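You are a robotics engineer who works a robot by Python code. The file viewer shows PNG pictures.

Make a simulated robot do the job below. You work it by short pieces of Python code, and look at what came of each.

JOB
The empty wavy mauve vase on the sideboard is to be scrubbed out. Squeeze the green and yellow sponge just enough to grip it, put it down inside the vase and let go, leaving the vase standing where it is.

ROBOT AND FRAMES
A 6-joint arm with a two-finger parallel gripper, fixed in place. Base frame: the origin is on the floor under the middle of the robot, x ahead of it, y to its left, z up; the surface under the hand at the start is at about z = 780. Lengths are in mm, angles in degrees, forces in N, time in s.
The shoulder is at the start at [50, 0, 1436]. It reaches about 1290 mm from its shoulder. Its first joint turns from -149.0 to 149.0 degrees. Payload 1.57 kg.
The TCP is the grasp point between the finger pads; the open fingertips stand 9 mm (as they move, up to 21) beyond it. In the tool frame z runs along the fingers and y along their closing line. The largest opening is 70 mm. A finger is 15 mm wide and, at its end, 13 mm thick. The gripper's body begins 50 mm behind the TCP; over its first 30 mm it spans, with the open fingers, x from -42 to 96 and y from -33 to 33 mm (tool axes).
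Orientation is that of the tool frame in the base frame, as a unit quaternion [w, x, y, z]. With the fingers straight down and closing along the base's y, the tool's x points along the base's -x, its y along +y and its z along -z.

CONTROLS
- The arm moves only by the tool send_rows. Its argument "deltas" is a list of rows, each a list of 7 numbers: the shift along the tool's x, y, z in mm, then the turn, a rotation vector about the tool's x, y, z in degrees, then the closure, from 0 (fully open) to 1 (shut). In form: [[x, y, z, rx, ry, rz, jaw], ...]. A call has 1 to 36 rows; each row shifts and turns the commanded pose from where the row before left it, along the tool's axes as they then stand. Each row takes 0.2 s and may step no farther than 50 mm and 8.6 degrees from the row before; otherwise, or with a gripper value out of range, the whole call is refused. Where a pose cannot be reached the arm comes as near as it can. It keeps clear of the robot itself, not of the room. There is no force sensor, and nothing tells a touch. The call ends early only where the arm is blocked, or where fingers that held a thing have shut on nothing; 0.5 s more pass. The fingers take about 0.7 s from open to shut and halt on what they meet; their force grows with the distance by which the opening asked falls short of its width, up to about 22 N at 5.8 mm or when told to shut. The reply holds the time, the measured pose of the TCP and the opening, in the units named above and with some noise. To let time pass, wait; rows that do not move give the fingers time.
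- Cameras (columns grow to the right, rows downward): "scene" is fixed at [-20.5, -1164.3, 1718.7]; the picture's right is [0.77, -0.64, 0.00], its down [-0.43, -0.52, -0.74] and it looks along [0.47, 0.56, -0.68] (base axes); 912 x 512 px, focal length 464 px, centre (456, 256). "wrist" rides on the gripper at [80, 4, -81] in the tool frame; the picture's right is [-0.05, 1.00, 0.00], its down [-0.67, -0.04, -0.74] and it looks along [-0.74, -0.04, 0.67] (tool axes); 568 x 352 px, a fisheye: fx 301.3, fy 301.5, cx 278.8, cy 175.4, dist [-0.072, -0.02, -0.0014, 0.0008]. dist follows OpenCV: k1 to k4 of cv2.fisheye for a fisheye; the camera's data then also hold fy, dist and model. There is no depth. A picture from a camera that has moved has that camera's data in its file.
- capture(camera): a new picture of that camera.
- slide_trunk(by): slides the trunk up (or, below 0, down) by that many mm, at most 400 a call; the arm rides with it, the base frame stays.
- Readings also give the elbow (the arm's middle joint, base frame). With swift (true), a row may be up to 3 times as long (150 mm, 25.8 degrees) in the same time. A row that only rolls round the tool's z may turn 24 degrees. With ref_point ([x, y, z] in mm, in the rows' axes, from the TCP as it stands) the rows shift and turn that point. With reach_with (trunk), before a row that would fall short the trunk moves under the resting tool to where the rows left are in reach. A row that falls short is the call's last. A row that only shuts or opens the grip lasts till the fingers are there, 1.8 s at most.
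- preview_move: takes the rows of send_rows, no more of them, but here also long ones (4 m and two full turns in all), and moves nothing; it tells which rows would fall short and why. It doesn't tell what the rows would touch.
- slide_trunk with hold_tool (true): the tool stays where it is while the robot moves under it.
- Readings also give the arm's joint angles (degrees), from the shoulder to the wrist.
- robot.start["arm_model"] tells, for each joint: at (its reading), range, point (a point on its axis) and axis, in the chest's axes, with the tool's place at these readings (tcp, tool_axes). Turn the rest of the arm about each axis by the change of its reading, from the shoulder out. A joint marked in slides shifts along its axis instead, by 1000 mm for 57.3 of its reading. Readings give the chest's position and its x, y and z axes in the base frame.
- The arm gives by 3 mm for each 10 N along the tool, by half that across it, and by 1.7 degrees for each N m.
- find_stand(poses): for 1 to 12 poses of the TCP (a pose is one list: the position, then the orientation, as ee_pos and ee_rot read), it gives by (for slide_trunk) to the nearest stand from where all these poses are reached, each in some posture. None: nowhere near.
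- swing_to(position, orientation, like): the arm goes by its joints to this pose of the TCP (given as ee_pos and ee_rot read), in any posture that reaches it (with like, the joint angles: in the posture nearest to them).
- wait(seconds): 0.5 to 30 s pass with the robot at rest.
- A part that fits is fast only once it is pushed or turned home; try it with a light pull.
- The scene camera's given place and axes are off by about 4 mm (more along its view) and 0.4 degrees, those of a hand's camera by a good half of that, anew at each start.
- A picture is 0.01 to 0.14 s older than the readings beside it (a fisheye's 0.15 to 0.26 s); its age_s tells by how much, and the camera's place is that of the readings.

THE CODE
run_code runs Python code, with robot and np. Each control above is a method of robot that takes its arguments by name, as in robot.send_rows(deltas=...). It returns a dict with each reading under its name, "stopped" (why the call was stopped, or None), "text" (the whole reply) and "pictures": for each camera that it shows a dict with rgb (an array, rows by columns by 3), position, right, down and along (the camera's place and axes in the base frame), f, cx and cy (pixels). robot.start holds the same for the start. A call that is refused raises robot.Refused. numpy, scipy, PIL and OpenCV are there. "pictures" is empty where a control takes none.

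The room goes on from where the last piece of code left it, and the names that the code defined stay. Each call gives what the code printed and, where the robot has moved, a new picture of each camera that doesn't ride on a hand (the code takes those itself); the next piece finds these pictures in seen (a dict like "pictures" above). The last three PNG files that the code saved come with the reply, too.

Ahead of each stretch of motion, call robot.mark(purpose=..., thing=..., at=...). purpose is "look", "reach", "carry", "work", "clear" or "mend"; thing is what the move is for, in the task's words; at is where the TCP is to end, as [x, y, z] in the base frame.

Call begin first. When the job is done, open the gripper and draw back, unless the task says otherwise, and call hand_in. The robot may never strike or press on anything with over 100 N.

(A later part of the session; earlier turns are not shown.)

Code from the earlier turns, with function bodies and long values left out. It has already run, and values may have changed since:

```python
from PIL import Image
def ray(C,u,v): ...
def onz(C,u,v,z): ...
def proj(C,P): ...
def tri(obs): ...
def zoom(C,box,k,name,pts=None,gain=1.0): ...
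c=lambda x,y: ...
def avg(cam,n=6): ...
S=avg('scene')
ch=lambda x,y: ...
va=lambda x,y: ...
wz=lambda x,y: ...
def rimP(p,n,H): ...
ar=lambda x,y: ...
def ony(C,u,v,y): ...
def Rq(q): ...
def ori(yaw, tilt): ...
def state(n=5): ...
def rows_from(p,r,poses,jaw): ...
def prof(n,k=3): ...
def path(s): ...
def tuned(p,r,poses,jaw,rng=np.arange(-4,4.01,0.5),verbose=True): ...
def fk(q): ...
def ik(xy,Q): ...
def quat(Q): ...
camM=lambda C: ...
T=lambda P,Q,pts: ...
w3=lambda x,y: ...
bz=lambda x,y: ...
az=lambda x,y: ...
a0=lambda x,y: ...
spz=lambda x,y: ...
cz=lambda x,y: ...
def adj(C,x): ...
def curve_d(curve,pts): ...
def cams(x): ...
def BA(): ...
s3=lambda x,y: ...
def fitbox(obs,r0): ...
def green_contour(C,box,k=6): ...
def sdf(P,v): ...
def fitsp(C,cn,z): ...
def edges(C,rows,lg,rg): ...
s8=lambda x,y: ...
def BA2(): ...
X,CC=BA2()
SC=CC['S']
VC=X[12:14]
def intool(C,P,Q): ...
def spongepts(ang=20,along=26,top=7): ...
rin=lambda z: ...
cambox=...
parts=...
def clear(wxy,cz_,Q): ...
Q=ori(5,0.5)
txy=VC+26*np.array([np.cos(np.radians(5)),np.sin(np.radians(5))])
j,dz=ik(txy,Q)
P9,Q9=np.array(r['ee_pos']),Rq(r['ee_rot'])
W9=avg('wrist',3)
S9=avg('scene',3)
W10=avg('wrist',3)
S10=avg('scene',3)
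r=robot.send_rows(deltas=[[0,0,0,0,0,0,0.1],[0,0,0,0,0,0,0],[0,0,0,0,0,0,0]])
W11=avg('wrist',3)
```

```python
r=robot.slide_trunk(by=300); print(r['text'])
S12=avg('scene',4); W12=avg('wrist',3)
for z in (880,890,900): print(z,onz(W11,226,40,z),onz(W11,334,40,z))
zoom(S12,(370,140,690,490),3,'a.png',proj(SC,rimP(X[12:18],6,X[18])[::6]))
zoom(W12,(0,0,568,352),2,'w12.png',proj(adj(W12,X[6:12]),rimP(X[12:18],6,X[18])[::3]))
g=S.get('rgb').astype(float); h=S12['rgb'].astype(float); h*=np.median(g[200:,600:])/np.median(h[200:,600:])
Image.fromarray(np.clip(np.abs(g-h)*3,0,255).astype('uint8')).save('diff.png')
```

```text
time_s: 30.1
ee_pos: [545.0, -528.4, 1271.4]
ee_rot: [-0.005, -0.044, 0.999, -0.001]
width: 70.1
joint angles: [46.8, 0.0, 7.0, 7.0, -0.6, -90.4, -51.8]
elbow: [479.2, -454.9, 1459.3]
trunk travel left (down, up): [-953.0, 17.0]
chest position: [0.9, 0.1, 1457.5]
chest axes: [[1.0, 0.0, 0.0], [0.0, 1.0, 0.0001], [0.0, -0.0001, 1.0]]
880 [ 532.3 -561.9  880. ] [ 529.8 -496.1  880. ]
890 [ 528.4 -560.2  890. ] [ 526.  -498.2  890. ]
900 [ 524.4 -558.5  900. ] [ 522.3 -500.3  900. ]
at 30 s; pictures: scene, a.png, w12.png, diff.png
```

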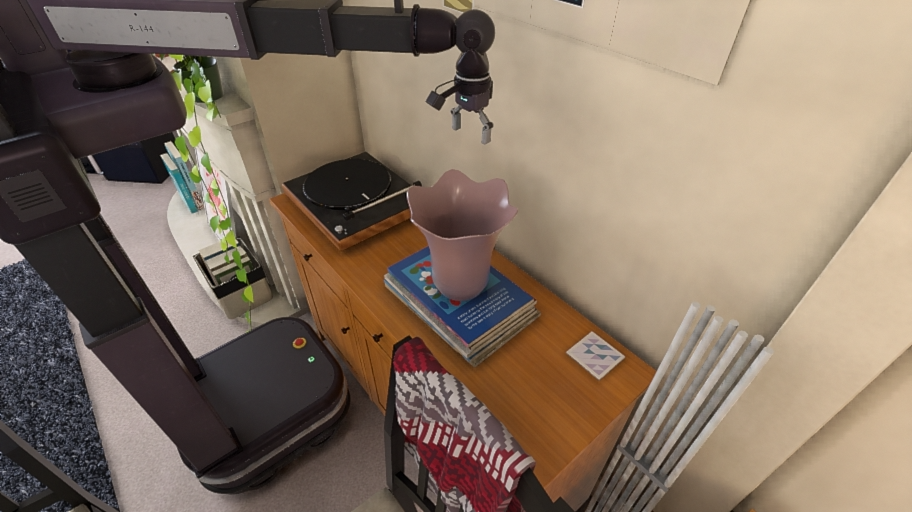

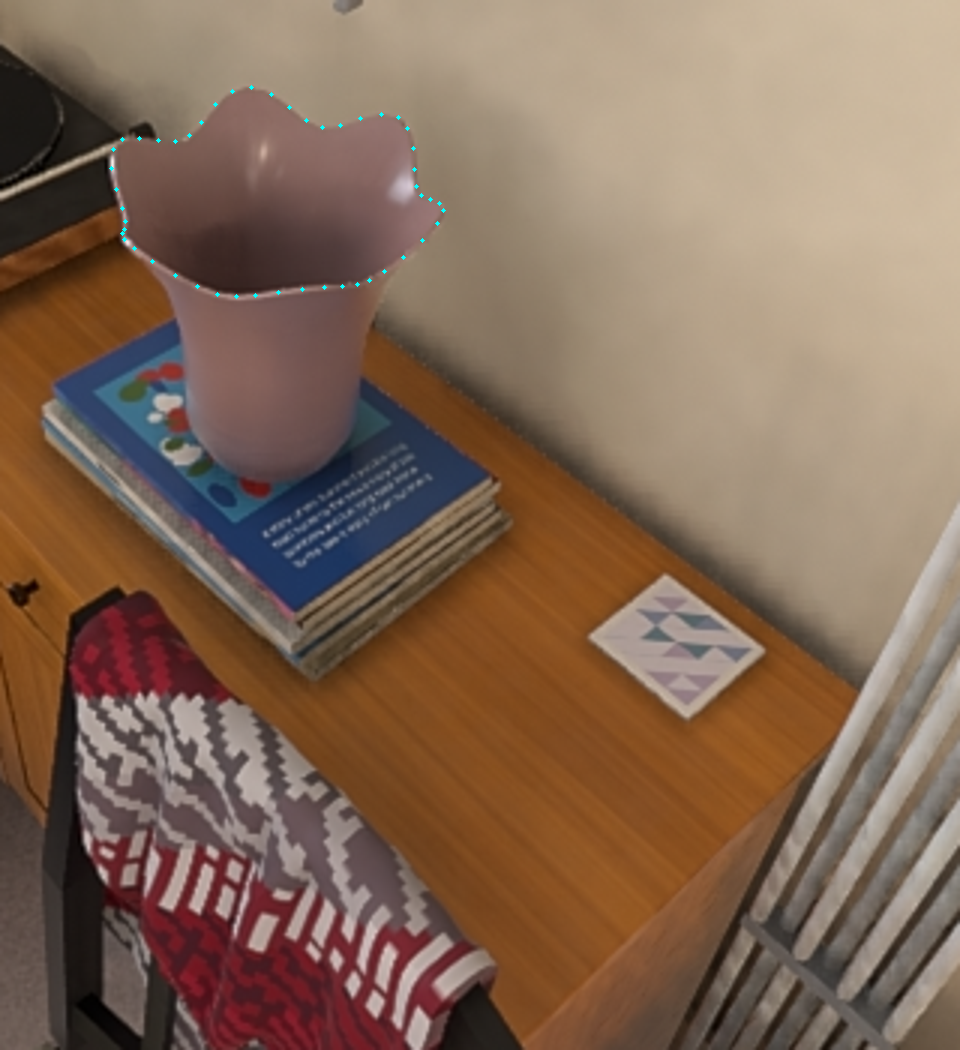

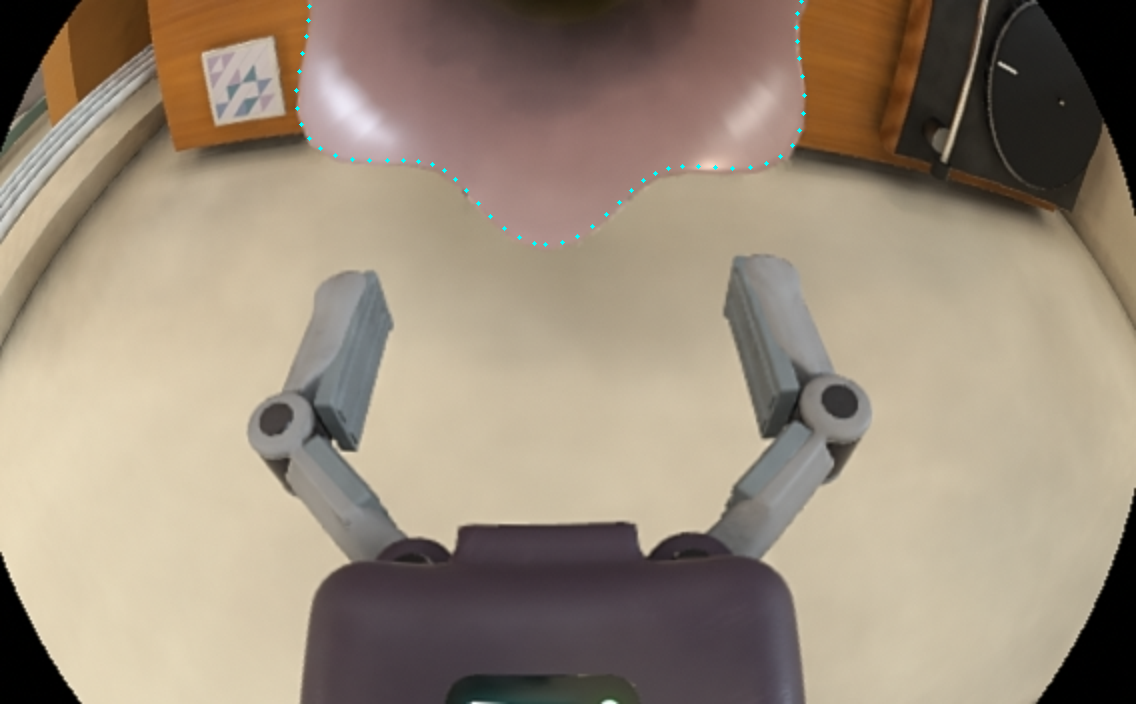

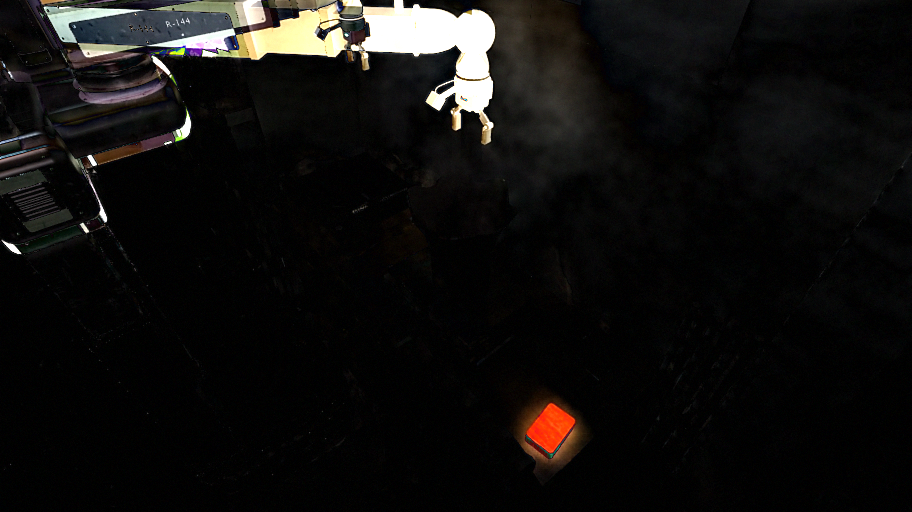

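Request:
hand_in()

```text
Handed in.
```

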